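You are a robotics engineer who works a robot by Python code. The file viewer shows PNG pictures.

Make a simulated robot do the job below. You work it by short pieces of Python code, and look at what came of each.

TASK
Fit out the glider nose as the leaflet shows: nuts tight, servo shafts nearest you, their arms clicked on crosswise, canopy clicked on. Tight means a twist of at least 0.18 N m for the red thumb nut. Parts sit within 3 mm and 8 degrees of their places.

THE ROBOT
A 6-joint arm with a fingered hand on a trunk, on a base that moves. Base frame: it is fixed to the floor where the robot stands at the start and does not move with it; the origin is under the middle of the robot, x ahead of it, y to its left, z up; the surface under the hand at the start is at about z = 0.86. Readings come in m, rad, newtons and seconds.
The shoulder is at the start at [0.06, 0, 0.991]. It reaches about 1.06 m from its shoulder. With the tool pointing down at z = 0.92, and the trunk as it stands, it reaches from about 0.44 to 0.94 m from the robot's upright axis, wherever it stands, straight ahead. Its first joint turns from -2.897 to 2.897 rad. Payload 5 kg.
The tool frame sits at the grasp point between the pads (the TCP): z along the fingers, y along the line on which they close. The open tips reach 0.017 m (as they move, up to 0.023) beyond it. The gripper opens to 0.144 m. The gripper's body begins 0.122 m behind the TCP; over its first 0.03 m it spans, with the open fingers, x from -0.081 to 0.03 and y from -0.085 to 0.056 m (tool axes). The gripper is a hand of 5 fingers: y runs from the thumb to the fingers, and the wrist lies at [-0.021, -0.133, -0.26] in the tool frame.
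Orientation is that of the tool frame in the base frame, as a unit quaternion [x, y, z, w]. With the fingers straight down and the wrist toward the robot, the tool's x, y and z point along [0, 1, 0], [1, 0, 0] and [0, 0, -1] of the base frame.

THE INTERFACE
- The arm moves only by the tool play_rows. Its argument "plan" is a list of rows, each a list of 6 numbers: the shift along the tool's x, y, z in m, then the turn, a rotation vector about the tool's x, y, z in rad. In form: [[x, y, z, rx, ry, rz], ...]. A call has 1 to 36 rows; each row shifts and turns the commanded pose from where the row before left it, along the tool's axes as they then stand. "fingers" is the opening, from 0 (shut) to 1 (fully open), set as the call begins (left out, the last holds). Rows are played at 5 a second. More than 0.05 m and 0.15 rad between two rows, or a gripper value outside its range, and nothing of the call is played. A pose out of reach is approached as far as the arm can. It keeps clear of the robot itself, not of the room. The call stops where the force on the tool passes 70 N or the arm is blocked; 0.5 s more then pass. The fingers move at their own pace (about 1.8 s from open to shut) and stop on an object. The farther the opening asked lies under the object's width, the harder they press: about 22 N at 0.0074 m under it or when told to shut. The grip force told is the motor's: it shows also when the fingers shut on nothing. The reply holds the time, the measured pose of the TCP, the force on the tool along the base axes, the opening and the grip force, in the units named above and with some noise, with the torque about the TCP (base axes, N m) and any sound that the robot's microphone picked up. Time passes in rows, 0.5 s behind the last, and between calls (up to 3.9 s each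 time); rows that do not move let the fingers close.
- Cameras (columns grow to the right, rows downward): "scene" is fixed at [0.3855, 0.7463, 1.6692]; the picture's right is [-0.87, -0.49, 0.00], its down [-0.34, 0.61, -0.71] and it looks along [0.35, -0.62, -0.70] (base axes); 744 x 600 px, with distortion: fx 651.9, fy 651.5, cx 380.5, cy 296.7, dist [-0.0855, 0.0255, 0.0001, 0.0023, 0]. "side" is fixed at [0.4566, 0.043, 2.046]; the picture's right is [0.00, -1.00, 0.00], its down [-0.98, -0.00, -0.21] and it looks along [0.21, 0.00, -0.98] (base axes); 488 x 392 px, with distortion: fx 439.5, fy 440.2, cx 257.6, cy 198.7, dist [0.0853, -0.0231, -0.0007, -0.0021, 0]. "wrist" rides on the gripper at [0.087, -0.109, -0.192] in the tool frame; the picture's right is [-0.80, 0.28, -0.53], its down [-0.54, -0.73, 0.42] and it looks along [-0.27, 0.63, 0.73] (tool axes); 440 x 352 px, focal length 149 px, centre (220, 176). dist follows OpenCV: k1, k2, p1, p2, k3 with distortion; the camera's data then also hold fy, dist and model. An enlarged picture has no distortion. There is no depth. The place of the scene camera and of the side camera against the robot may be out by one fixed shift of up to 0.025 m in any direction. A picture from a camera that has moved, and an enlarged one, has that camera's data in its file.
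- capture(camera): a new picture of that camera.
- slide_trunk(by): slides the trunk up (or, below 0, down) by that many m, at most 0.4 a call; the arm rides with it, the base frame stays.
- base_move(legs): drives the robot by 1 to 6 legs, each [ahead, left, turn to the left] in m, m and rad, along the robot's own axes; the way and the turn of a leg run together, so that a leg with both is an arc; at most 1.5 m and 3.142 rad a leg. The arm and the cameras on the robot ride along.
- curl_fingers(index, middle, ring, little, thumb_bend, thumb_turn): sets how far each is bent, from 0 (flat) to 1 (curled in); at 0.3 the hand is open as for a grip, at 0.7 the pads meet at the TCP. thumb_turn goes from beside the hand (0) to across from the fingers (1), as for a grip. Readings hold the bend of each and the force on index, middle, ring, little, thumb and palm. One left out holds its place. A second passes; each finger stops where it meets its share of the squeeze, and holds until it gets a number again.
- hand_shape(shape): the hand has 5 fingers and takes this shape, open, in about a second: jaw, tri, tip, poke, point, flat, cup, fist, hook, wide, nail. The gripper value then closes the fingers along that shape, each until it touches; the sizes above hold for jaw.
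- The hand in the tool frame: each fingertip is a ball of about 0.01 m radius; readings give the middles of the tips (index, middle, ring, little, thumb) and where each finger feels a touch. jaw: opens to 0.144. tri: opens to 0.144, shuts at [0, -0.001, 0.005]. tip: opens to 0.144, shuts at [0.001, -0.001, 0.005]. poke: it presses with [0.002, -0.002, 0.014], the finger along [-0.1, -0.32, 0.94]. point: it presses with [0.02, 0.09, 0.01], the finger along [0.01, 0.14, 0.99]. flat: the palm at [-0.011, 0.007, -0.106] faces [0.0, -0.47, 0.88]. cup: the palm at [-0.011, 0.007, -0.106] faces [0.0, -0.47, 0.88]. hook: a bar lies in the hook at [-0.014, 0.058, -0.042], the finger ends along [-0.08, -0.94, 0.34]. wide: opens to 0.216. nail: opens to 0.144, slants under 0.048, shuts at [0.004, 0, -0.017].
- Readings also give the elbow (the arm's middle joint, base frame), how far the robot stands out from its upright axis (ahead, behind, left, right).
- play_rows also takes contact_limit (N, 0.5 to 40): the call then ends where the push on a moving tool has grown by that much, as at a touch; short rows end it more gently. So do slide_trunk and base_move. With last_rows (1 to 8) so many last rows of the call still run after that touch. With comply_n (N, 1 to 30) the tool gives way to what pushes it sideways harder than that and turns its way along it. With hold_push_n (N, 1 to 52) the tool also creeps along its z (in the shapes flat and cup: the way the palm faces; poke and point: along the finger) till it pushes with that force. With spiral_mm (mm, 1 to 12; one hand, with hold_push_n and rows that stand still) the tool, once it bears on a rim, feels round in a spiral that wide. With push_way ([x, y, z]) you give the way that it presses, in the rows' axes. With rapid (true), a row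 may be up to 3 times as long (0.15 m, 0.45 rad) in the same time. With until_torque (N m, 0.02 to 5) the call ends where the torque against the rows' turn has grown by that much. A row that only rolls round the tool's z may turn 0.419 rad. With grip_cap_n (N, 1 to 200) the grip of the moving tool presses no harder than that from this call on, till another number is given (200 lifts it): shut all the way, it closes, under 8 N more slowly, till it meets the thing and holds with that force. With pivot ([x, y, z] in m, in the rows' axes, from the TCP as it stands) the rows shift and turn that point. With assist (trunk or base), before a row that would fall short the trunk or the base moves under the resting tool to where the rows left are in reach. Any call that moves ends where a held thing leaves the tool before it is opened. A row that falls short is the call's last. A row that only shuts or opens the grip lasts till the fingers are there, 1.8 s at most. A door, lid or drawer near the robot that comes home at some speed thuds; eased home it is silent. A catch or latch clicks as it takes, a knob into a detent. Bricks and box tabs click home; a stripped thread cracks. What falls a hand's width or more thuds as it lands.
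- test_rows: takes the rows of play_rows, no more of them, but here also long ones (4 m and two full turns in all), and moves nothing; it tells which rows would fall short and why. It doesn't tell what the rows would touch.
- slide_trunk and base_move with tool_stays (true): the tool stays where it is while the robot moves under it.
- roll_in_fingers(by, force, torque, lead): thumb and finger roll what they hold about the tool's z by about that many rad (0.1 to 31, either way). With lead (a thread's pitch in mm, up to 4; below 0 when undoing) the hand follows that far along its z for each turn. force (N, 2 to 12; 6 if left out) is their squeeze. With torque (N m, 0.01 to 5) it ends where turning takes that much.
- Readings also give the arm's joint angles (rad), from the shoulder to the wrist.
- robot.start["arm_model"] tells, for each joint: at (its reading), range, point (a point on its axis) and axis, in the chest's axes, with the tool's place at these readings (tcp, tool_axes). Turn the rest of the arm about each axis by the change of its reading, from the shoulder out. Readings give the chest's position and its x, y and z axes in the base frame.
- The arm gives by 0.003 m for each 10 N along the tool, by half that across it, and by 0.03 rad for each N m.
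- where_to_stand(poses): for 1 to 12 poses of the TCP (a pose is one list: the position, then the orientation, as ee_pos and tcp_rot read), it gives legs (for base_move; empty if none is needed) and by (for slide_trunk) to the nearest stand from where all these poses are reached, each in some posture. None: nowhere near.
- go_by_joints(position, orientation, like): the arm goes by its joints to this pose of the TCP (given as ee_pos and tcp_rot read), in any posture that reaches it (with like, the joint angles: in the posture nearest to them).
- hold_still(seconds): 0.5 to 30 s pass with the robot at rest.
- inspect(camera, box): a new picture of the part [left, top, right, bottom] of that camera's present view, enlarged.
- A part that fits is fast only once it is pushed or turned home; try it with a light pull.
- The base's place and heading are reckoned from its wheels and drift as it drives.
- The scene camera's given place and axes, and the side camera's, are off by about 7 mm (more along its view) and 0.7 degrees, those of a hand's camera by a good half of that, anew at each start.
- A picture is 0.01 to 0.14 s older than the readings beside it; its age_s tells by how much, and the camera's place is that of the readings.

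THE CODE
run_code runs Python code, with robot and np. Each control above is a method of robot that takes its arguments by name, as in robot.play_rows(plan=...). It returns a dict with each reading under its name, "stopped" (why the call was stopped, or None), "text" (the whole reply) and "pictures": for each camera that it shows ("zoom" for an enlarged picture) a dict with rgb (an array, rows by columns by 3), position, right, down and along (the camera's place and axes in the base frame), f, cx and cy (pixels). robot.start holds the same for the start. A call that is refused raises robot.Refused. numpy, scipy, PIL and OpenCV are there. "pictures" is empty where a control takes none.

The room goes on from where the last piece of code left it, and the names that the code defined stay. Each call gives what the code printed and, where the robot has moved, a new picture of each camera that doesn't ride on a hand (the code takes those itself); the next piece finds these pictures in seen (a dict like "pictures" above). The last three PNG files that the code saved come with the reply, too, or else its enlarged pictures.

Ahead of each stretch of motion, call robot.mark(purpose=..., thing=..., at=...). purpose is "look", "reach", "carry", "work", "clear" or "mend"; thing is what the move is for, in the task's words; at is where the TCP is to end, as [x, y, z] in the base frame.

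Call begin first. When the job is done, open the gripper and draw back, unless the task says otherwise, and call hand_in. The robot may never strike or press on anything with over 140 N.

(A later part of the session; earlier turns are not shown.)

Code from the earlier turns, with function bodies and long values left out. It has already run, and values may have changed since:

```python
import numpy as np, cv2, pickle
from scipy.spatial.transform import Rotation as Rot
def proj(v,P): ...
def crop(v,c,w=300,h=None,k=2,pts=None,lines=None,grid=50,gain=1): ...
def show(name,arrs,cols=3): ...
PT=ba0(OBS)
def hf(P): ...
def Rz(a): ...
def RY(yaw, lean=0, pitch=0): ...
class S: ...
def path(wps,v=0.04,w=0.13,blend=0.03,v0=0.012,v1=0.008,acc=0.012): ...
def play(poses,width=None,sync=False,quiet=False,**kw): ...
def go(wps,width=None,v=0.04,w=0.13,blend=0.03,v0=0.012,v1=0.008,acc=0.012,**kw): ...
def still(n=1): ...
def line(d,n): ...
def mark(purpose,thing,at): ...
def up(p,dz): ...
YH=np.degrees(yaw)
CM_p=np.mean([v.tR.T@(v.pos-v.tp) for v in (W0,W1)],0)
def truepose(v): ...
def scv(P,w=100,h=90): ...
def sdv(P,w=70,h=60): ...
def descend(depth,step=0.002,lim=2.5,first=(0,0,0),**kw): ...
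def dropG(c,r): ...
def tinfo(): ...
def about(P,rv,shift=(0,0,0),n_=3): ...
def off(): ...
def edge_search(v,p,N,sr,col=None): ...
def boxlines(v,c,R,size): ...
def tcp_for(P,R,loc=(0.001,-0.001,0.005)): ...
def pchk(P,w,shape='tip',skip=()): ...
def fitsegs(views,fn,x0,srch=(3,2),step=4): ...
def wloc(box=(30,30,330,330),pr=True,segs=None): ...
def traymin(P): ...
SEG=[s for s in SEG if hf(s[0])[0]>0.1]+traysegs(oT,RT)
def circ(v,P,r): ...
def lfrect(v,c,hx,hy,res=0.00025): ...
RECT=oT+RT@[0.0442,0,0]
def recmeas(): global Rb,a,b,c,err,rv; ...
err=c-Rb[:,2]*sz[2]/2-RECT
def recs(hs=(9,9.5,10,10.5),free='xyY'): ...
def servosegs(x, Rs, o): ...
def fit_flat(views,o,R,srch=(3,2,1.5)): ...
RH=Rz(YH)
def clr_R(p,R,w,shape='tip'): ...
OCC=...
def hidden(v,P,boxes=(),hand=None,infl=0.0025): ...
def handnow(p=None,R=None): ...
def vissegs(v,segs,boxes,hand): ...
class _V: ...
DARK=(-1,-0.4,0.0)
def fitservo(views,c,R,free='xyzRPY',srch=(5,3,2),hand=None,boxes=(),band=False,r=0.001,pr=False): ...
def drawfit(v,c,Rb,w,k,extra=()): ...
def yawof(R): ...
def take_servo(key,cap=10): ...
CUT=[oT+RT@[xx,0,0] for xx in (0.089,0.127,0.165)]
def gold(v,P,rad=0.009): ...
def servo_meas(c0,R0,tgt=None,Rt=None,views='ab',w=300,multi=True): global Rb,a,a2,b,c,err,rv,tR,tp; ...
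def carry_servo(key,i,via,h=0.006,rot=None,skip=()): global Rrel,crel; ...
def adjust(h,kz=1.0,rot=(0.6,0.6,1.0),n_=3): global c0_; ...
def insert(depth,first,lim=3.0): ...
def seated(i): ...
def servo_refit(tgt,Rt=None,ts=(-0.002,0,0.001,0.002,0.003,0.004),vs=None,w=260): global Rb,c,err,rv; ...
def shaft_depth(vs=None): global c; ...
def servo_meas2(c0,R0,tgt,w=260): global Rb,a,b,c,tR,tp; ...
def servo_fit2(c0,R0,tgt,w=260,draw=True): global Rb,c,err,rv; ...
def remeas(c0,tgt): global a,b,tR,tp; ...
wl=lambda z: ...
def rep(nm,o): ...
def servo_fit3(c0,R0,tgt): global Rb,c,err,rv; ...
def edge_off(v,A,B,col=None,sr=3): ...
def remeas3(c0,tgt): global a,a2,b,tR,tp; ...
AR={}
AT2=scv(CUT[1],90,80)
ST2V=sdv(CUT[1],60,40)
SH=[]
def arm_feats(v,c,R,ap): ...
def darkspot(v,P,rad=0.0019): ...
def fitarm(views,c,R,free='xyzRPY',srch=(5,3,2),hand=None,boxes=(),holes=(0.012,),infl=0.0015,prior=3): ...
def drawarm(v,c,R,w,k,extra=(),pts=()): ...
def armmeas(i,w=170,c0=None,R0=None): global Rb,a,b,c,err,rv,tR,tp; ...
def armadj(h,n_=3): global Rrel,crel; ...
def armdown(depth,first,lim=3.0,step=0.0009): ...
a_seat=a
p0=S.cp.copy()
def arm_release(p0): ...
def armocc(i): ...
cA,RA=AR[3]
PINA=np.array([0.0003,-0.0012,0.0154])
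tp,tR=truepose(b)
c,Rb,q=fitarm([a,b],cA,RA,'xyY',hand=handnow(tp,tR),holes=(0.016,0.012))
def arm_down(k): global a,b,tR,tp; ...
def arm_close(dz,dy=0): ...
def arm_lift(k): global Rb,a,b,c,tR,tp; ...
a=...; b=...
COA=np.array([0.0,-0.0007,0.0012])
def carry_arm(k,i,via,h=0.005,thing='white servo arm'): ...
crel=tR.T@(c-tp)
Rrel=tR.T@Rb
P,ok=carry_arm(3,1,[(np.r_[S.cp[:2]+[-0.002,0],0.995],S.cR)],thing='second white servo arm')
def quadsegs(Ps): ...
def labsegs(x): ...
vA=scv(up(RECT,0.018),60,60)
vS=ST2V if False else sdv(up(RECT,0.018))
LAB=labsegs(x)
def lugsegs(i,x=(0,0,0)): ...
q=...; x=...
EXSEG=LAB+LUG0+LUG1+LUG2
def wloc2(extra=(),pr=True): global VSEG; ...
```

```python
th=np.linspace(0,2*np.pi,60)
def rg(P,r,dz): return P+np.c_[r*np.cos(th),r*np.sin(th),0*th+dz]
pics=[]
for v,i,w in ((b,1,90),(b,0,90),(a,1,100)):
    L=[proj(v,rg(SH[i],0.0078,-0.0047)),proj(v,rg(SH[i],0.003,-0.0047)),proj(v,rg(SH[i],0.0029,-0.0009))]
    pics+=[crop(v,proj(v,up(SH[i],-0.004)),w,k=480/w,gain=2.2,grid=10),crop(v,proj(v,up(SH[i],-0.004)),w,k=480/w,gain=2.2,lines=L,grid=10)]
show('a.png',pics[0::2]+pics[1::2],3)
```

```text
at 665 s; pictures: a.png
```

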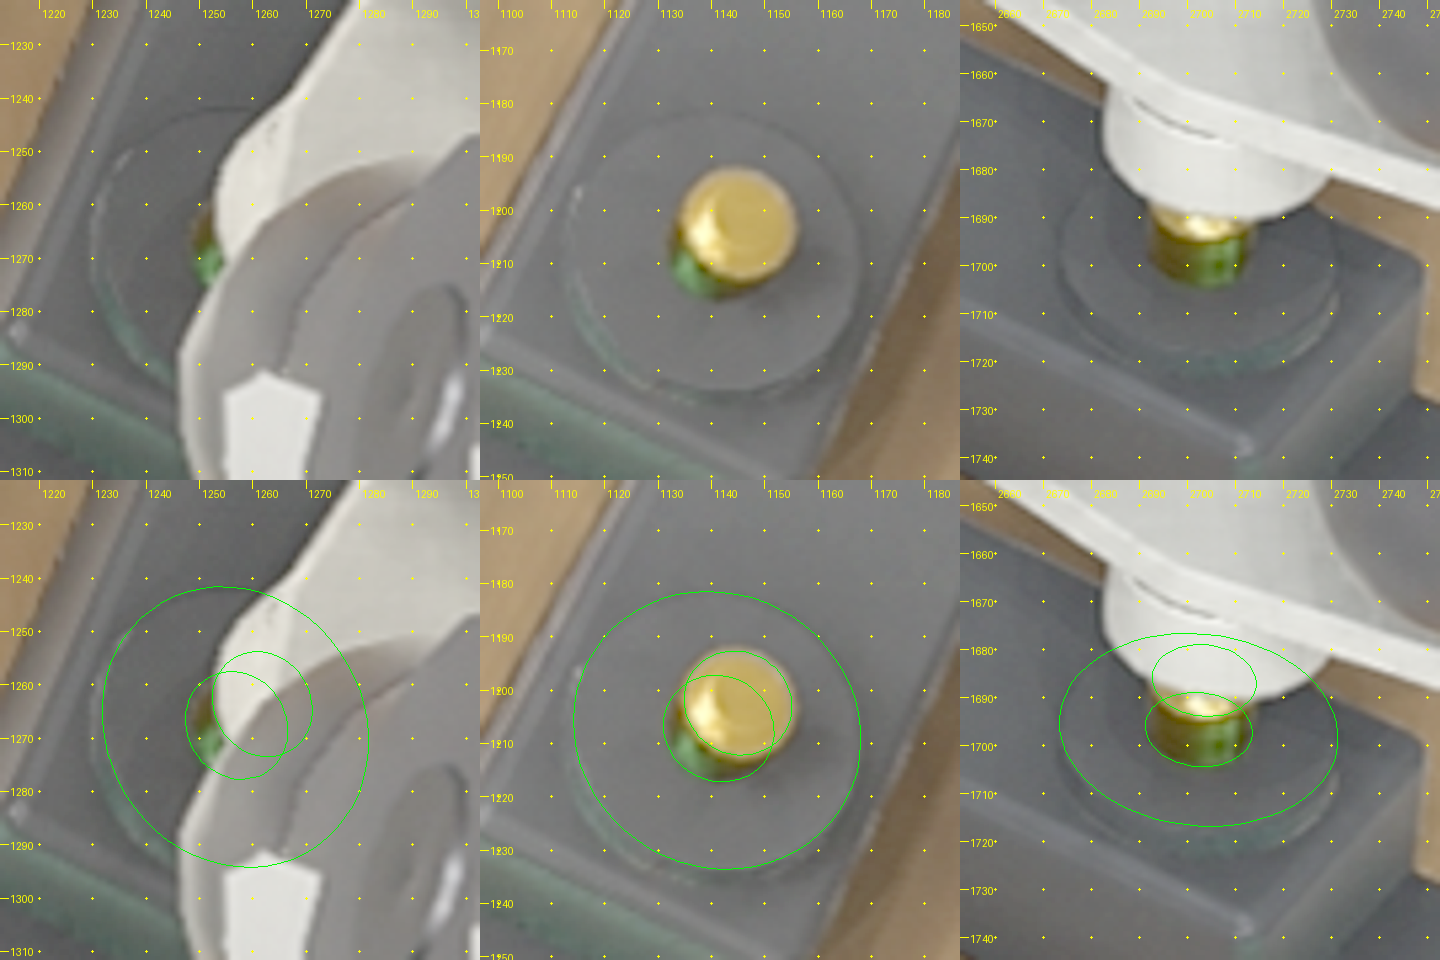

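```python
armadj(0.0011); armmeas(1)
def arm_press(i):
    global crel,Rrel,p0,a_seat
    crel=tR.T@(c-tp); Rrel=tR.T@Rb
    mark('work','white servo arm',up(S.p,-0.005))
    r=armdown(0.0085,-err*[1,1,0],lim=4); armmeas(i); return r
if np.abs(RH.T@err)[:2].max()<0.0008: r=arm_press(1)
```

```text
t 665.7 p [0.6622 0.0058 0.9724] err mm [0.6 1.2 0.5] rot [ 4. -1.  4.] F [0.7, 0.2, 0.7] T [-0.01, -0.02, 0.01] w 0.0104 g 3.5 ff [3.1, 0.1, 0.0, 0.0, 3.2, 0.0] stop None ['touch: [[-0.0009, 0.0182, 0.0167], -, -, -, [-0.0005, -0.0185, 0.0168]]', "joints allow a turn about the tool's z of: [4.189, -1.571]"]
wloc pts 18 edge 208 good 173 dx [-0.5  0.1  2.3  2.   2.  -2.6] sd [0.06 0.08 0.17] tool-reading [-0.9  0.1 -0.8] tool-cmd [-0.3  1.3 -0.3]
q 0.95 ([54, 26], 2) tool [-0.4 -0.3 17.5] rot [ 1.2 -0.1  0.2] err [-0.95  0.86  0.88]
at 666 s; pictures: scene, side, a.png
```

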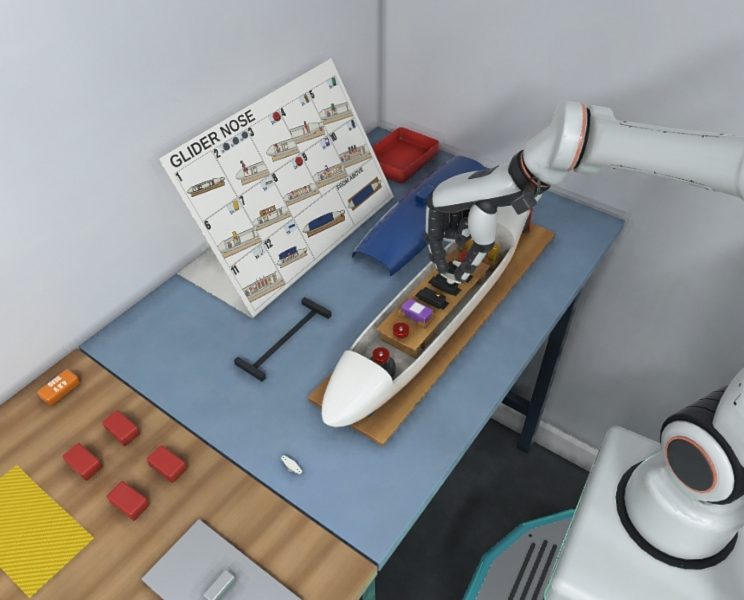

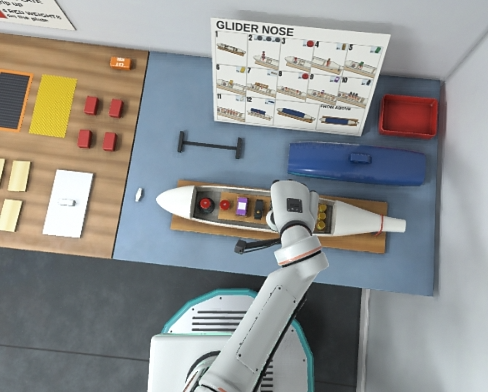

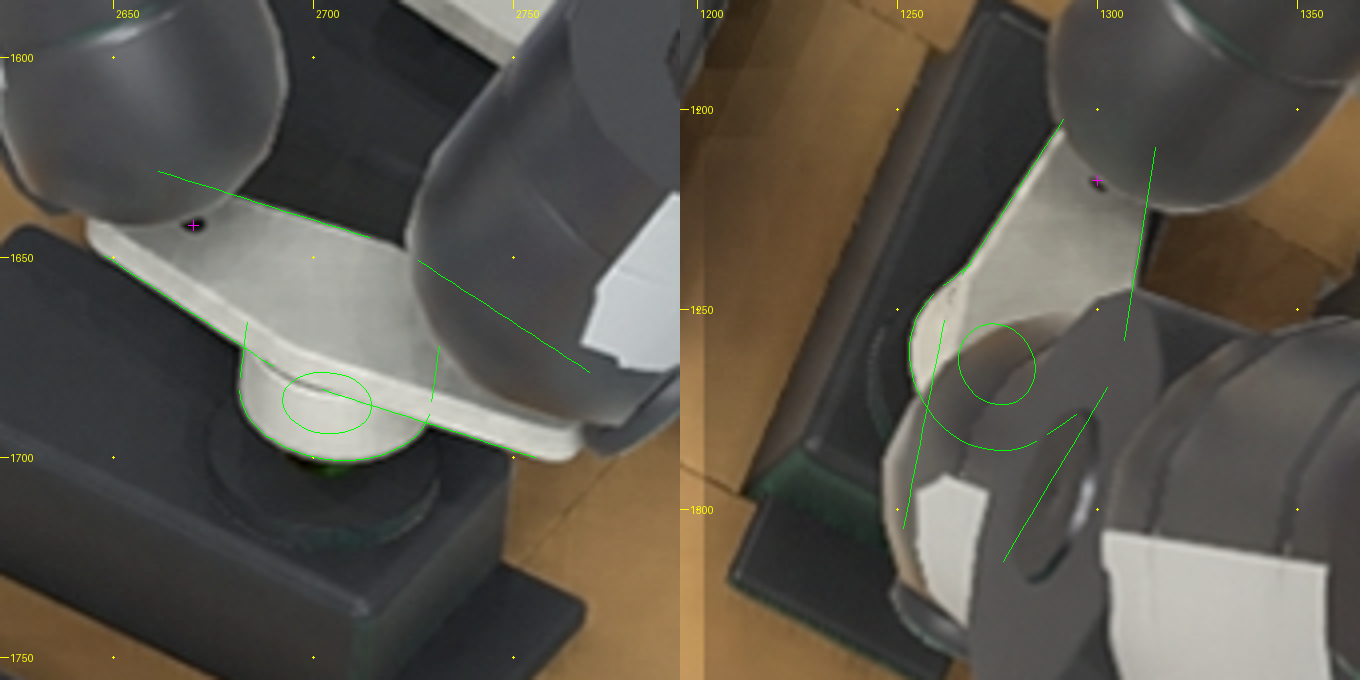

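```python
err=RH@np.array([-0.0006,0.0007,0.0009])
r=play([(S.cp-err*[1,1,0],S.cR)]); armmeas(1)
if np.abs(RH.T@err+[0.0003,0,0])[:2].max()<0.0007:
    err=err+RH@[0.0003,0,0]; r=arm_press(1)
```

```text
t 666.3 p [0.6631 0.0032 0.9709] err mm [ 1.  -0.6 -1. ] rot [3. 0. 4.] F [0.4, 0.2, 0.5] T [0.0, 0.03, 0.0] w 0.0104 g 4.2 ff [3.1, 0.0, 0.0, 0.1, 3.2, 0.0] stop None ['touch: [[-0.0016, 0.0179, 0.0172], -, -, -, [-0.0008, -0.0191, 0.0167]]', "joints allow a turn about the tool's z of: [4.189, -1.571]"]
wloc pts 17 edge 210 good 174 dx [ 0.3  0.1  2.  -0.5  3.  -1.2] sd [0.05 0.08 0.15] tool-reading [-0.7  1.8  0.9] tool-cmd [ 0.3  1.2 -0.1]
q 0.96 ([54, 25], 2) tool [-0.5 -0.2 17.8] rot [ 1.3 -0.2  0.4] err [ 0.33 -0.01  0.73]
t 668.8 p [0.6625 0.0043 0.966 ] err mm [0. 0. 0.] rot [0. 0. 0.] F [0.1, 0.4, 1.4] T [-0.03, -0.06, 0.0] w 0.012 g 6.9 ff [7.6, 0.1, 0.0, 0.1, 5.7, 0.0] stop stopped in row 10: the force on the tool changed by as much as was asked; the commanded pose now lies on the row's line, as far along as the tool got ['touch: [[-0.0012, 0.0183, 0.0171], -, -, -, [-0.0013, -0.0206, 0.0169]]', "joints allow a turn about the tool's z of: [0.175, -1.571]", 'heard: snap', "stopped in row 10: the force on the tool changed by as much as was asked; the commanded pose now lies on the row's line, as far along as the tool got"]
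went down 4.9 [[-0.0012, 0.0183, 0.0171], None, None, None, [-0.0013, -0.0206, 0.0169]] ['heard: snap']
wloc pts 18 edge 215 good 189 dx [-0.   0.8  0.7  0.   1.6 -1.9] sd [0.05 0.07 0.15] tool-reading [-0.5  0.7 -0.3] tool-cmd [ 0.5  1.1 -1.3]
q 1.0 ([54, 26], 2) tool [-0.5 -0.1 17.5] rot [ 0.8  0.  -0.3] err [-0.01 -0.18 -5.12]
at 669 s; pictures: scene, side, a.png
```

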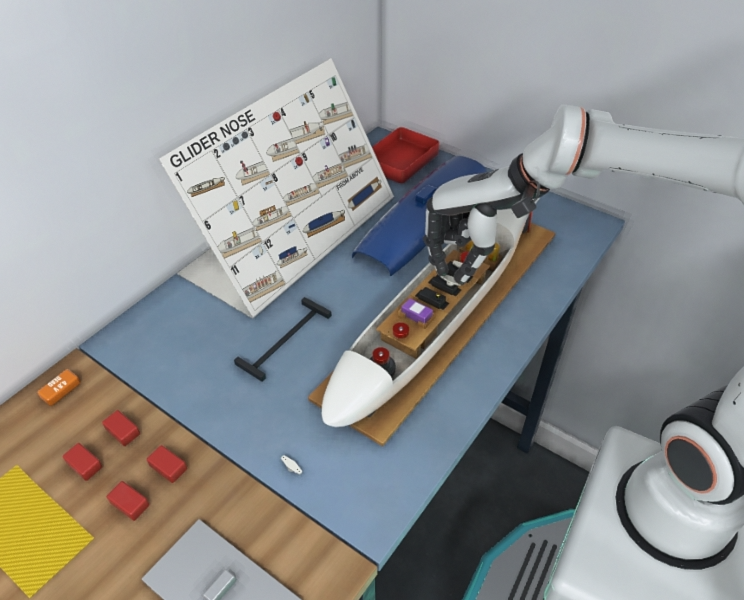

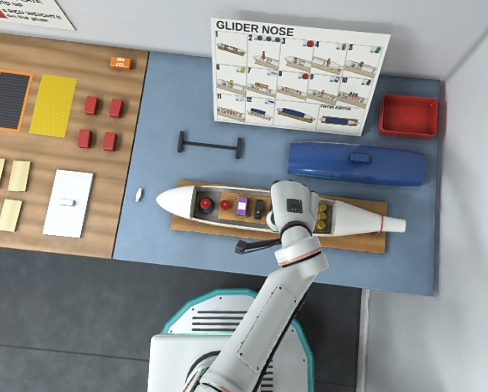

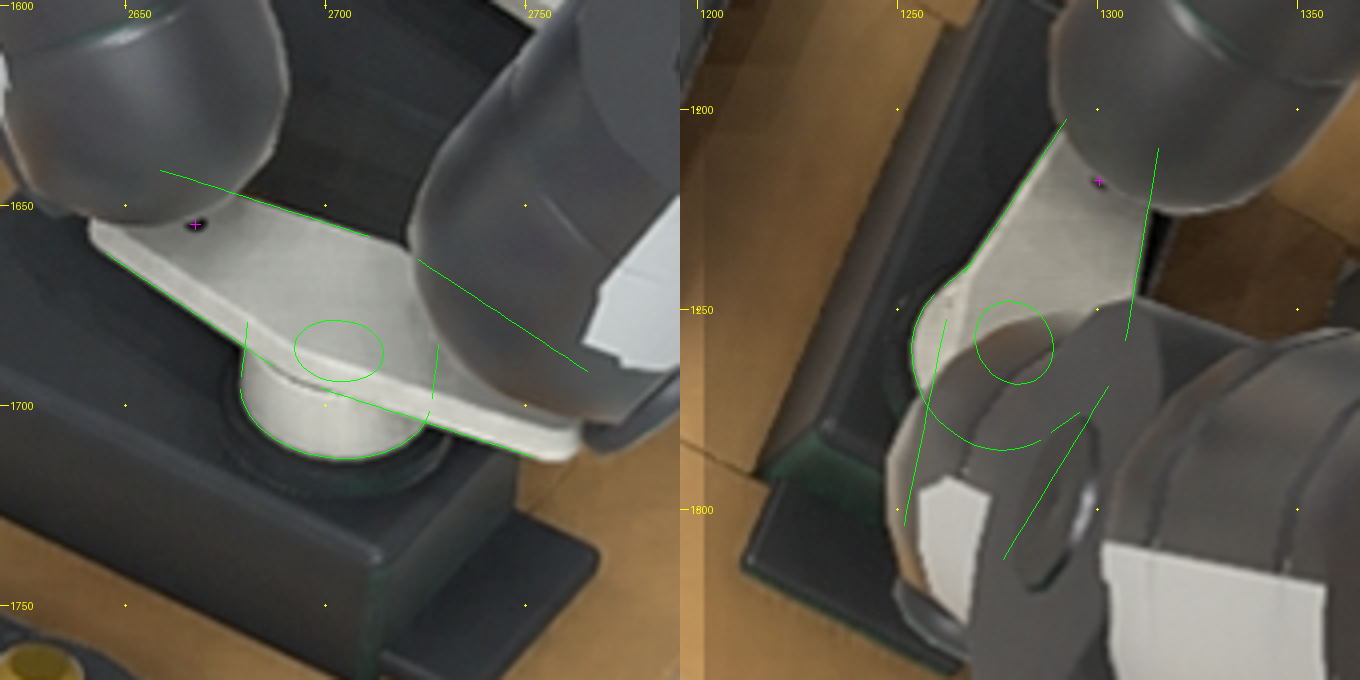

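```python
def arm_pull(i):
    global p0
    p0=S.cp.copy(); P_=up(CUT[i],0.012); v0=scv(P_,60,60)
    r=play([(up(p0,z),S.cR) for z in (0.0008,0.002,0.003)]); v1=scv(P_,60,60)
    A,B=CUT[i]+RH@[-0.0268,-0.007,0.0],CUT[i]+RH@[-0.0268,0.007,0.0]; d=[]
    for v in (v0,v1):
        t=np.linspace(0,1,10)[:,None]; p=proj(v,A*(1-t)+B*t); q,ok=edge_search(v,p-[0,3],np.tile([0,1.],(10,1)),8,DARK); d.append(np.median((q-p)[ok,1]))
    print('lug moved px',round(d[0]-d[1],1),r.get('heard'))
    show('b.png',[crop(v,proj(v,P_),240,k=2.2,gain=1.5,lines=boxlines(v,*seated(i))) for v in (v0,v1)],2); return d[0]-d[1]
def arm_release(p0):
    r=play([(up(p0,z),S.cR) for z in (0.0015,0.0002,-0.0004)]); 
    mark('clear','white servo arm',up(S.p,0.03))
    r=play(still(2),width=0.03,grip_cap_n=200,quiet=True)
if arm_pull(1)>2.5:
    arm_release(p0); armocc(1)
    cA,RA=AR[1]; Rg=RY(yawof(RA),7); CO=np.array([0.0,-0.001,0.0012]); pg=tcp_for(cA,Rg,PINA)+CO
    r=play([(up(S.cp,z),S.cR) for z in (0.004,0.012,0.024)],quiet=True)
    mark('reach','third white servo arm',pg)
    P=path([(np.array([0.675,0.08,1.01]),RY(-8,7)),(np.r_[pg[:2]+[0,-0.01],1.005],Rg),(np.r_[pg[:2],0.95],Rg),(up(pg,0.010),Rg)],v0=0.014,v1=0.006); ok=pchk(P,0.024,skip=('armon1',))
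    if ok: r=play(P,width=0.0215); tinfo()
    if ok and not r['stopped']: arm_down(1)
```

```text
t 669.8 p [0.662  0.0046 0.9688] err mm [ 0.5  0.7 -1.2] rot [ 1. -1.  3.] F [0.6, -0.1, 0.3] T [0.0, 0.01, 0.03] w 0.0113 g 4.0 ff [3.8, 0.0, 0.0, 0.0, 3.4, 0.0] stop None ['touch: [[-0.0001, 0.018, 0.0169], -, -, -, [-0.0005, -0.019, 0.0167]]', "joints allow a turn about the tool's z of: [4.189, -1.571]"]
lug moved px 8.1 None
t 670.6 p [0.6619 0.0043 0.9656] err mm [ 0.4  0.4 -1. ] rot [ 1. -1.  3.] F [-0.6, -1.0, 1.2] T [0.02, 0.04, -0.01] w 0.0113 g 3.8 ff [4.0, 0.1, 0.0, 0.1, 3.7, 0.1] stop None ['touch: [[-0.0011, 0.0175, 0.0164], -, -, -, [-0.0012, -0.019, 0.0171]]', "joints allow a turn about the tool's z of: [0.175, -1.571]"]
rows 15 clear ((15, 'nose', 45), 14) every row is in reach
t 676.9 p [0.7288 0.3713 0.8936] err mm [ 1.5 -1.  -0.2] rot [-4.  1.  3.] F [0.2, -1.3, 0.8] T [0.03, 0.02, 0.02] w 0.023 g 0.0 ff [0.0, 0.1, 0.0, 0.0, 0.0, 0.0] stop None ["joints allow a turn about the tool's z of: [3.316, -0.175]"]
  tips [[0.0013, 0.0198, 0.0055], [-0.0002, -0.0212, 0.0038]]
wloc pts 5 edge 0 good 0 dx [ 0.6  0.8  0.1  1.2 -0.1 -1.1] sd [0.52 0.47 1.14] tool-reading [-0.7  2.4 -0.3] tool-cmd [ 0.8  1.4 -0.5]
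d [ -0.8271  -0.3556 -10.676 ]
t 678.0 p [0.7249 0.3722 0.8827] err mm [-1.6  0.2 -0.8] rot [-4. -2.  6.] F [0.2, -0.9, 3.5] T [0.01, 0.04, 0.02] w 0.0231 g 0.0 ff [1.2, 0.1, 0.0, 0.0, 1.3, 0.0] stop None ['touch: [[0.0, 0.0182, 0.014], -, -, -, [-0.0009, -0.0209, 0.0138]]', "joints allow a turn about the tool's z of: [3.316, -0.175]"]
  tips [[0.0015, 0.0216, 0.0051], [-0.0002, -0.0212, 0.0038]]
[[0.0, 0.0182, 0.014], None, None, None, [-0.0009, -0.0209, 0.0138]]
wloc pts 3 edge 0 good 0 dx [ 0.4 -0.5  0.5  0.4  0.9  1.7] sd [0.52 0.47 1.18] tool-reading [0.9 1.1 0.3] tool-cmd [-0.6  1.4 -0.5]
arm in tool [ 0.6  0.2 15.8]
at 678 s; pictures: scene, side, b.png, a.png
```

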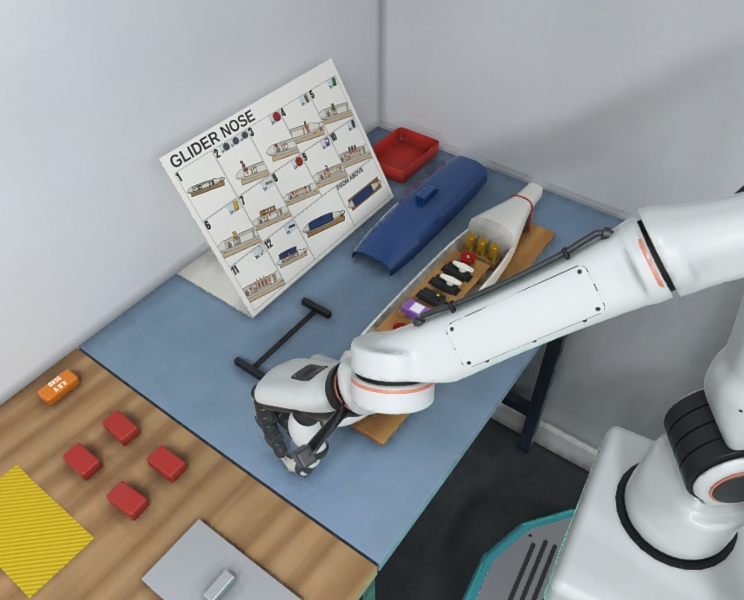

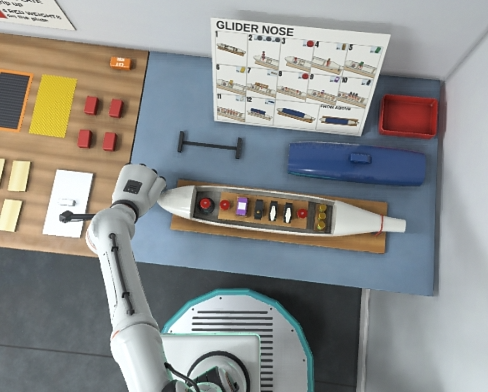

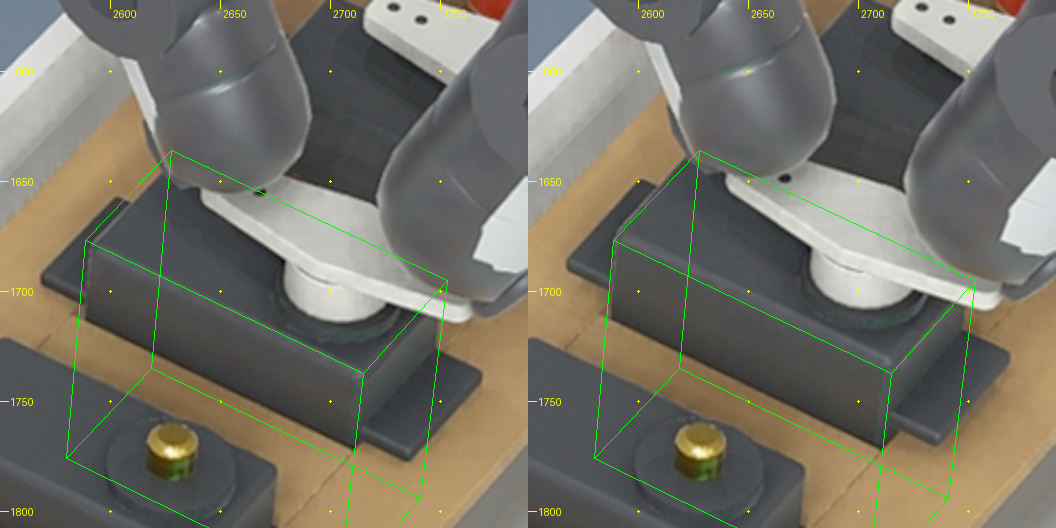

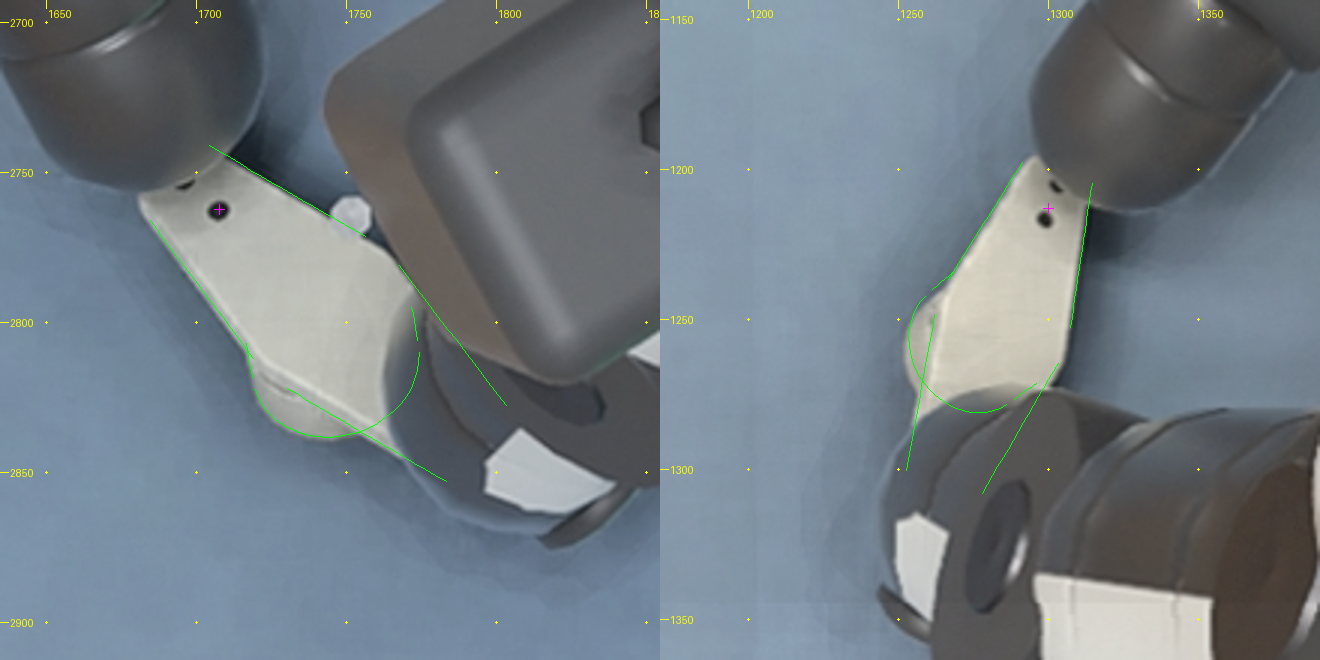

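```python
if arm_close(0.0013,0.0):
    mark('carry','third white servo arm',up(SH[0],0.017)); arm_lift(1)
else:
    b=wloc2(); a=scv(cA,80,80); show('a.png',[drawarm(v,cA,RA,220,3) for v in (a,b)],2)
```

```text
t 679.7 p [0.7259 0.3709 0.8843] err mm [-0.6 -1.1 -0.5] rot [-4. -2.  4.] F [-0.7, -0.1, 3.3] T [0.03, 0.03, 0.0] w 0.0102 g 8.8 ff [9.1, 0.0, 0.0, 0.0, 8.6, 0.1] stop None ['mean force: [0.16, -0.37, 2.8]', 'touch: [[0.0004, 0.0171, 0.0166], -, -, -, [-0.0001, -0.0207, 0.0172]]', "joints allow a turn about the tool's z of: [3.316, -0.175]"]
  tips [[0.0009, 0.015, 0.0061], [0.0002, -0.0166, 0.0049]]
[[0.0004, 0.0171, 0.0166], None, None, None, [-0.0001, -0.0207, 0.0172]]
t 680.8 p [0.7278 0.3724 0.8922] err mm [1.3 0.4 0.4] rot [-4. -2.  4.] F [-0.3, 0.2, 0.2] T [0.01, -0.03, -0.01] w 0.0102 g 3.9 ff [4.0, 0.1, 0.0, 0.0, 3.7, 0.1] stop None ['touch: [[0.001, 0.0172, 0.0168], -, -, -, [0.0, -0.0201, 0.0167]]', "joints allow a turn about the tool's z of: [3.316, -0.175]"]
[[0.001, 0.0172, 0.0168], None, None, None, [0.0, -0.0201, 0.0167]]
wloc pts 1 edge 0 good 0 dx [ 0.1  0.2 -0.3  0.3  0.2  0.2] sd [1.43 1.44 1.18] tool-reading [-0.8 -1.  -2.1] tool-cmd [ 0.5 -0.6 -1.7]
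0.696969696969697 [12, 18] 0 risen 9.3 [ 2.26 -0.22 13.74] [-2.1  3.7  1. ]
at 681 s; pictures: scene, side, a.png
```

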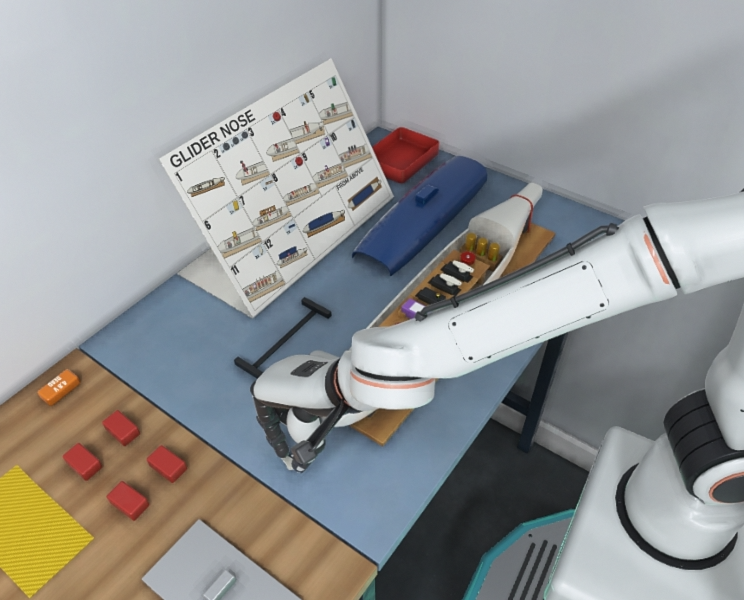

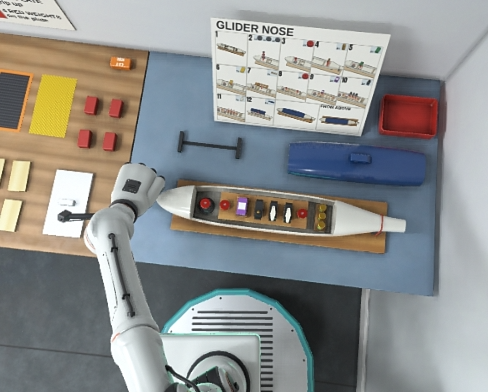

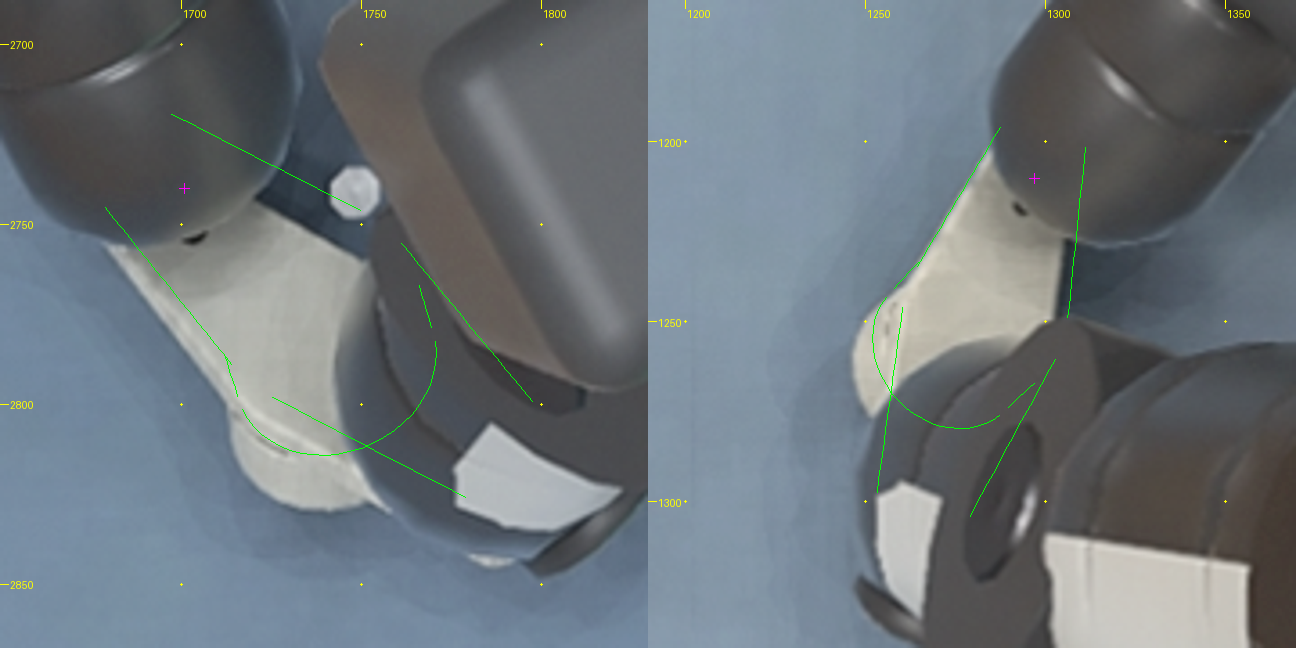

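```python
crel=np.array([0.0009,-0.0007,0.0175]); Rrel=Rg.T@RA; COA=np.array([-0.0003,-0.0013,0.0008])
P,ok=carry_arm(1,0,[(np.r_[S.cp[:2],1.01],S.cR),(np.array([0.69,0.14,1.012]),None)],thing='third white servo arm')
if ok:
    r=play(P); print(r.get('touch')); armmeas(0)
```

```text
rows 21 clear ((16, 'nose', 43), 0) every row is in reach
[(14, 246, 872), (14, 246, 887), (14, 246, 908), (14, 246, 934), (14, 246, 961), (14, 237, 980), (12, 214, 983), (11, 187, 983), (10, 160, 983), (8, 133, 984), (7, 106, 984), (6, 80, 984), (5, 53, 984), (3, 26, 985), (1, -1, 983), (-2, -27, 980), (-6, -54, 976), (-9, -77, 972), (-10, -89, 964), (-10, -90, 954), (-10, -90, 949)]
t 686.1 p [0.6658 0.041  0.9749] err mm [-0.5  0.6 -1.4] rot [-2. -0. -2.] F [0.6, 0.2, 0.2] T [-0.02, -0.08, 0.03] w 0.0103 g 4.2 ff [3.8, 0.1, 0.1, 0.1, 3.6, 0.0] stop None ['touch: [[0.0009, 0.0167, 0.0165], -, -, -, [0.0001, -0.0204, 0.0171]]', "joints allow a turn about the tool's z of: [0.175, -1.745]"]
[[0.0009, 0.0167, 0.0165], None, None, None, [0.0001, -0.0204, 0.0171]]
wloc pts 15 edge 169 good 138 dx [ 0.   0.6  3.  -0.9  3.3 -2.2] sd [0.08 0.11 0.24] tool-reading [0.1 0.9 0.5] tool-cmd [-0.4  1.5 -0.8]
q 0.98 ([56, 33], 1) tool [ 0.8 -1.4 17.8] rot [4.3 0.2 1.4] err [-1.48  0.64  4.71]
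at 686 s; pictures: scene, side, a.png
```

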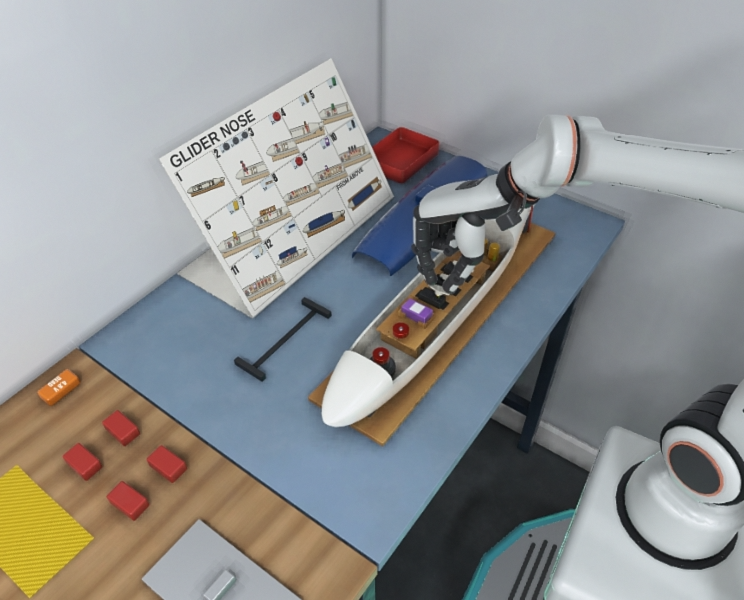

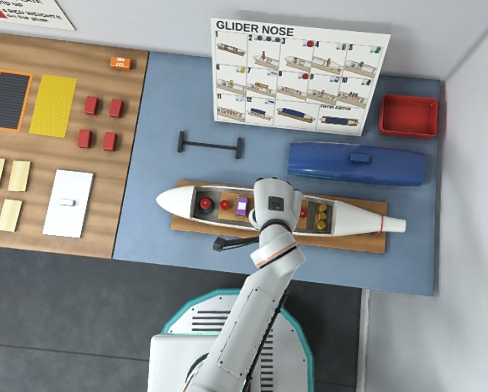

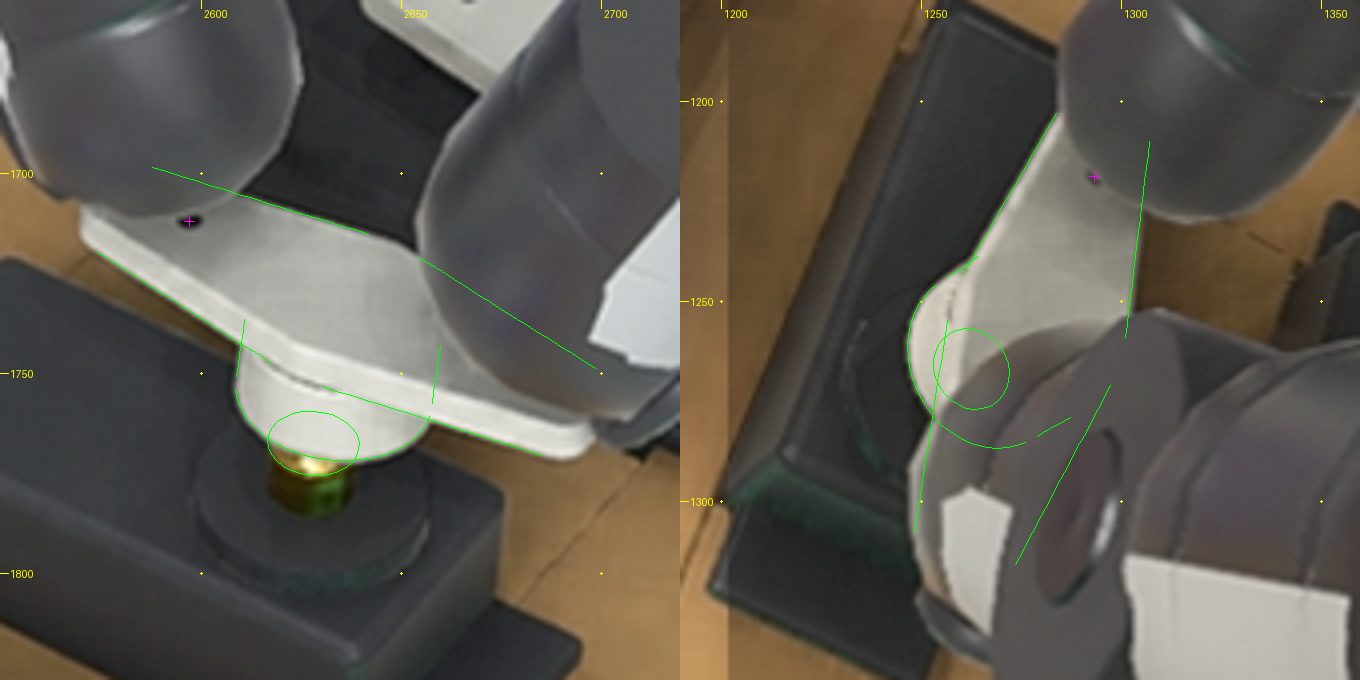

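```python
armadj(0.0012); armmeas(0)
if np.abs(RH.T@err)[:2].max()<0.0007 and err[2]>0.0003: r=arm_press(0)
```

```text
t 687.0 p [0.6688 0.0408 0.9719] err mm [ 1.1 -0.1 -1. ] rot [ 2. -3.  3.] F [0.4, 0.2, -1.2] T [0.06, 0.02, 0.03] w 0.0103 g 3.8 ff [3.7, 0.0, 0.0, 0.1, 3.6, 0.0] stop None ['touch: [[0.0012, 0.0173, 0.0173], -, -, -, [0.0008, -0.0221, 0.0169]]', "joints allow a turn about the tool's z of: [0.0, -1.745]"]
wloc pts 15 edge 166 good 132 dx [-0.7  1.2  2.1  1.8  3.3 -1.1] sd [0.07 0.1  0.22] tool-reading [-1.   1.2  0.9] tool-cmd [ 0.1  1.2 -0.1]
q 1.0 ([55, 33], 1) tool [ 0.8 -1.5 17.7] rot [1.9 0.  0.4] err [ 0.48 -0.1   1.99]
t 689.7 p [0.6685 0.0424 0.9652] err mm [0. 0. 0.] rot [0. 0. 0.] F [-0.4, 0.9, 0.9] T [-0.05, -0.01, -0.01] w 0.0123 g 5.4 ff [4.7, 0.0, 0.1, 0.0, 4.8, 0.0] stop stopped in row 10: the force on the tool changed by as much as was asked; the commanded pose now lies on the row's line, as far along as the tool got ['touch: [[0.0014, 0.0173, 0.017], -, -, -, [-0.0001, -0.0209, 0.0177]]', "joints allow a turn about the tool's z of: [0.0, -1.745]", 'heard: snap', "stopped in row 10: the force on the tool changed by as much as was asked; the commanded pose now lies on the row's line, as far along as the tool got"]
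went down 6.7 [[0.0014, 0.0173, 0.017], None, None, None, [-0.0001, -0.0209, 0.0177]] ['heard: snap']
wloc pts 15 edge 179 good 134 dx [ 0.5  1.6  2.3  1.6  3.7 -2.3] sd [0.07 0.1  0.21] tool-reading [-0.8  0.2  0.4] tool-cmd [ 0.4  1.6 -0.7]
q 0.99 ([55, 35], 2) tool [ 0.9 -1.6 17.2] rot [ 0.7 -0.7  0.6] err [ 0.24  0.3  -4.76]
at 690 s; pictures: scene, side, a.png
```

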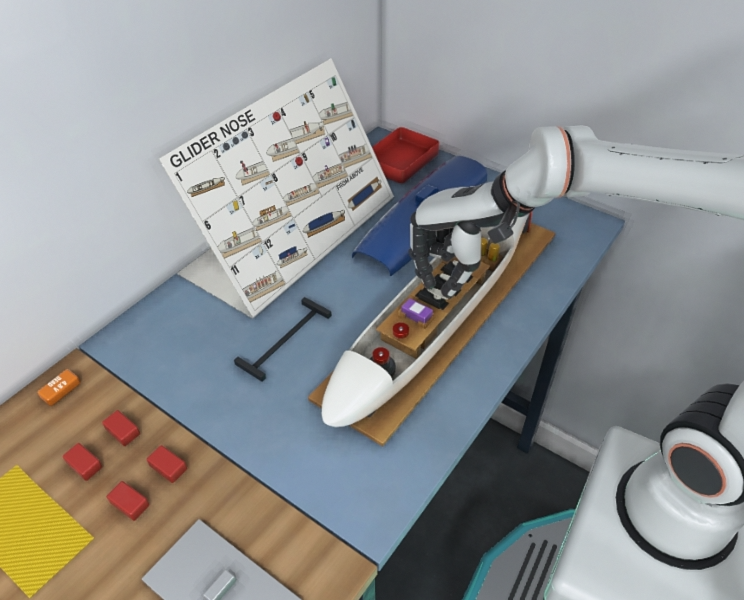

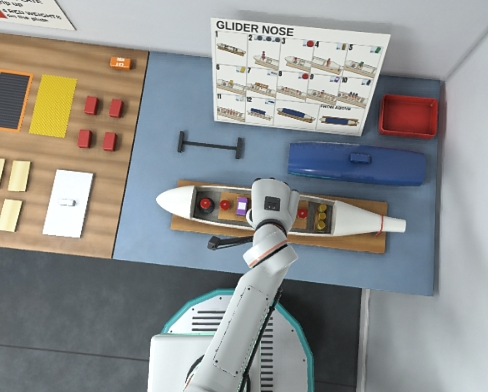

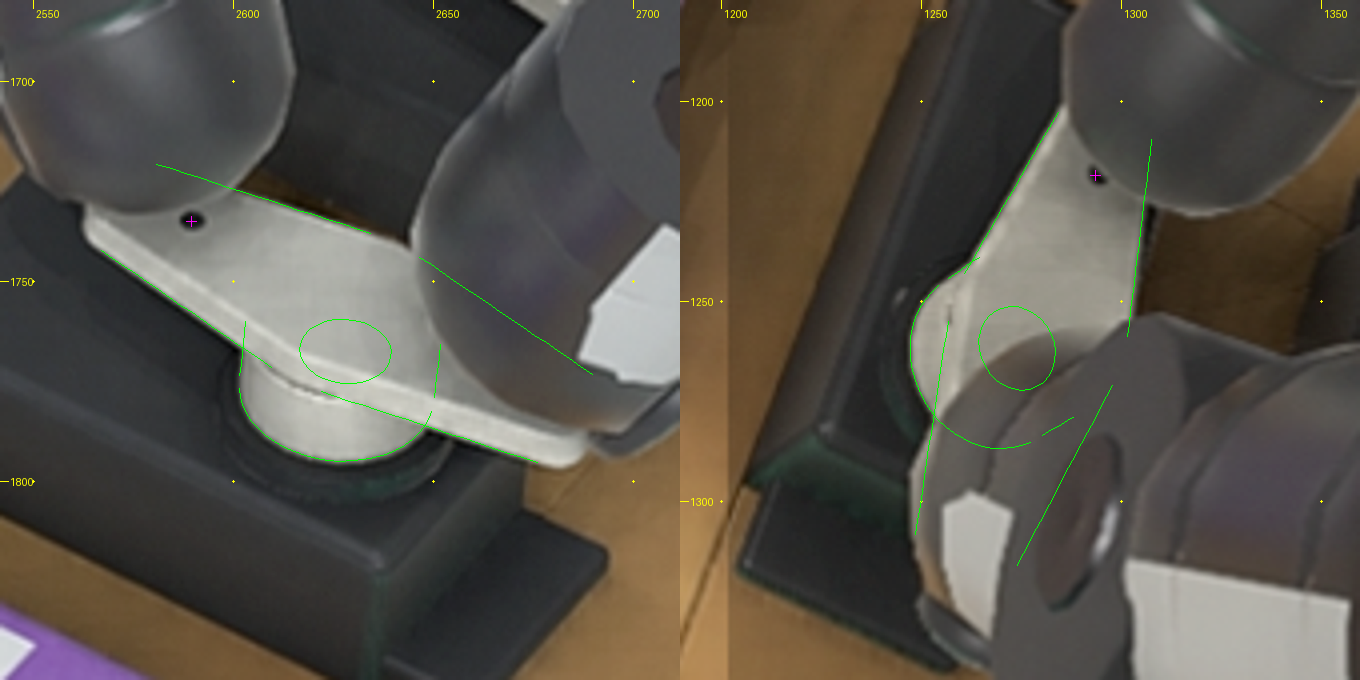

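```python
import inspect as _i
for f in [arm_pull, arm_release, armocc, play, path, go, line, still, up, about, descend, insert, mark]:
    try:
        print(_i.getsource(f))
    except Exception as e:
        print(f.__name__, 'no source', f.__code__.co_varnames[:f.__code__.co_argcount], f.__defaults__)
print(S.p, S.cp, yawof(S.R))
print(p0)
```

```text
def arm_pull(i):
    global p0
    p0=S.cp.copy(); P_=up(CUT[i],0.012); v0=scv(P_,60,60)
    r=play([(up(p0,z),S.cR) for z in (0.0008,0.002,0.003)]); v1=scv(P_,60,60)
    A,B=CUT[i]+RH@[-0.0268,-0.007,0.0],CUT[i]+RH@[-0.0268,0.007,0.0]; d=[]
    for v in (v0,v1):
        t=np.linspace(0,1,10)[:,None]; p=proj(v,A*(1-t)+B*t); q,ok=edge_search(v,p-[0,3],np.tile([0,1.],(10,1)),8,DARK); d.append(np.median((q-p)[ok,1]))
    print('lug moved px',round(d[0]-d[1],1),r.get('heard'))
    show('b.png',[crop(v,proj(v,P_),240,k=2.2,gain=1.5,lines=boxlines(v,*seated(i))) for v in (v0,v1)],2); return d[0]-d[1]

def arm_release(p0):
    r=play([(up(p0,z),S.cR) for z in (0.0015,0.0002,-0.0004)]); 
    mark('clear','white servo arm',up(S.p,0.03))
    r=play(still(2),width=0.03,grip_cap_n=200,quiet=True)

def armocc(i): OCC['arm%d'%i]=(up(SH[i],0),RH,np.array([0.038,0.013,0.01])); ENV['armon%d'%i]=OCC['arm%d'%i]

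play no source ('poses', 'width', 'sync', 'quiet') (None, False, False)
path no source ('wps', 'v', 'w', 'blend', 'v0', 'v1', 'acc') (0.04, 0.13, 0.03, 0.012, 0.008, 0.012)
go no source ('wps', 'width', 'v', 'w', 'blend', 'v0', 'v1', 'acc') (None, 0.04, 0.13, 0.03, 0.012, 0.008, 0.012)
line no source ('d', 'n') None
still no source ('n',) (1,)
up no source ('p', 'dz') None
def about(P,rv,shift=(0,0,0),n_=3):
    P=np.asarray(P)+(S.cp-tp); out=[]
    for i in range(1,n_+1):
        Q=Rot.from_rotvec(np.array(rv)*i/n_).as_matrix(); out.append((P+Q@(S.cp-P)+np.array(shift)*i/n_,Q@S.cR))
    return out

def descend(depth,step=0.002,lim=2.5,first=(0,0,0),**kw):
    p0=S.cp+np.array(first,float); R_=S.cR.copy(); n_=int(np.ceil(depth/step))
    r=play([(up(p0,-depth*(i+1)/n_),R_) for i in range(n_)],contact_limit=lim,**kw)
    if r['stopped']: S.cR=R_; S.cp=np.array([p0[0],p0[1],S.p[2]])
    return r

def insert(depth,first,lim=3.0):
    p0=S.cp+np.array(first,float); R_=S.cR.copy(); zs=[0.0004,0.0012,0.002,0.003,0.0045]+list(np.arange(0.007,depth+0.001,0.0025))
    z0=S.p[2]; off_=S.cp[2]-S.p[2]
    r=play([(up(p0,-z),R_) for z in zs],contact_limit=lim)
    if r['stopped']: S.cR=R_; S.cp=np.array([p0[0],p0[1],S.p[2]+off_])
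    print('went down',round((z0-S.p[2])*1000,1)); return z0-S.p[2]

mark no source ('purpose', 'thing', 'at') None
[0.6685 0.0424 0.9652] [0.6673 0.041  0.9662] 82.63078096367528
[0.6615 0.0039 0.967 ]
at 690 s; pictures: none, as the robot has not moved
```

```python
d_=arm_pull(0)
print(d_)
if d_>2.5:
    arm_release(p0); armocc(0)
print(S.p,S.r['stopped'])
```

```text
t 690.8 p [0.6684 0.0418 0.9675] err mm [ 1.1  0.8 -1.7] rot [-1. -3.  5.] F [0.0, -0.2, -0.6] T [0.0, 0.0, 0.02] w 0.0102 g 4.0 ff [3.2, 0.1, 0.1, 0.0, 3.2, 0.0] stop None ['touch: [[0.0001, 0.0166, 0.0171], -, -, -, [0.0006, -0.0197, 0.0169]]', "joints allow a turn about the tool's z of: [0.0, -1.745]"]
lug moved px 4.2 None
4.25
t 691.8 p [0.6682 0.0418 0.9655] err mm [ 0.9  0.8 -0.3] rot [ 1. -4.  4.] F [-0.3, -1.6, 2.9] T [-0.04, -0.02, 0.03] w 0.0101 g 6.6 ff [4.9, 0.1, 0.0, 0.0, 4.4, 0.0] stop None ['touch: [[-0.0002, 0.0175, 0.0172], -, -, -, [0.0008, -0.0194, 0.0171]]', "joints allow a turn about the tool's z of: [0.0, -1.745]"]
[0.668  0.0417 0.9648] None
at 693 s; pictures: scene, side, b.png
```

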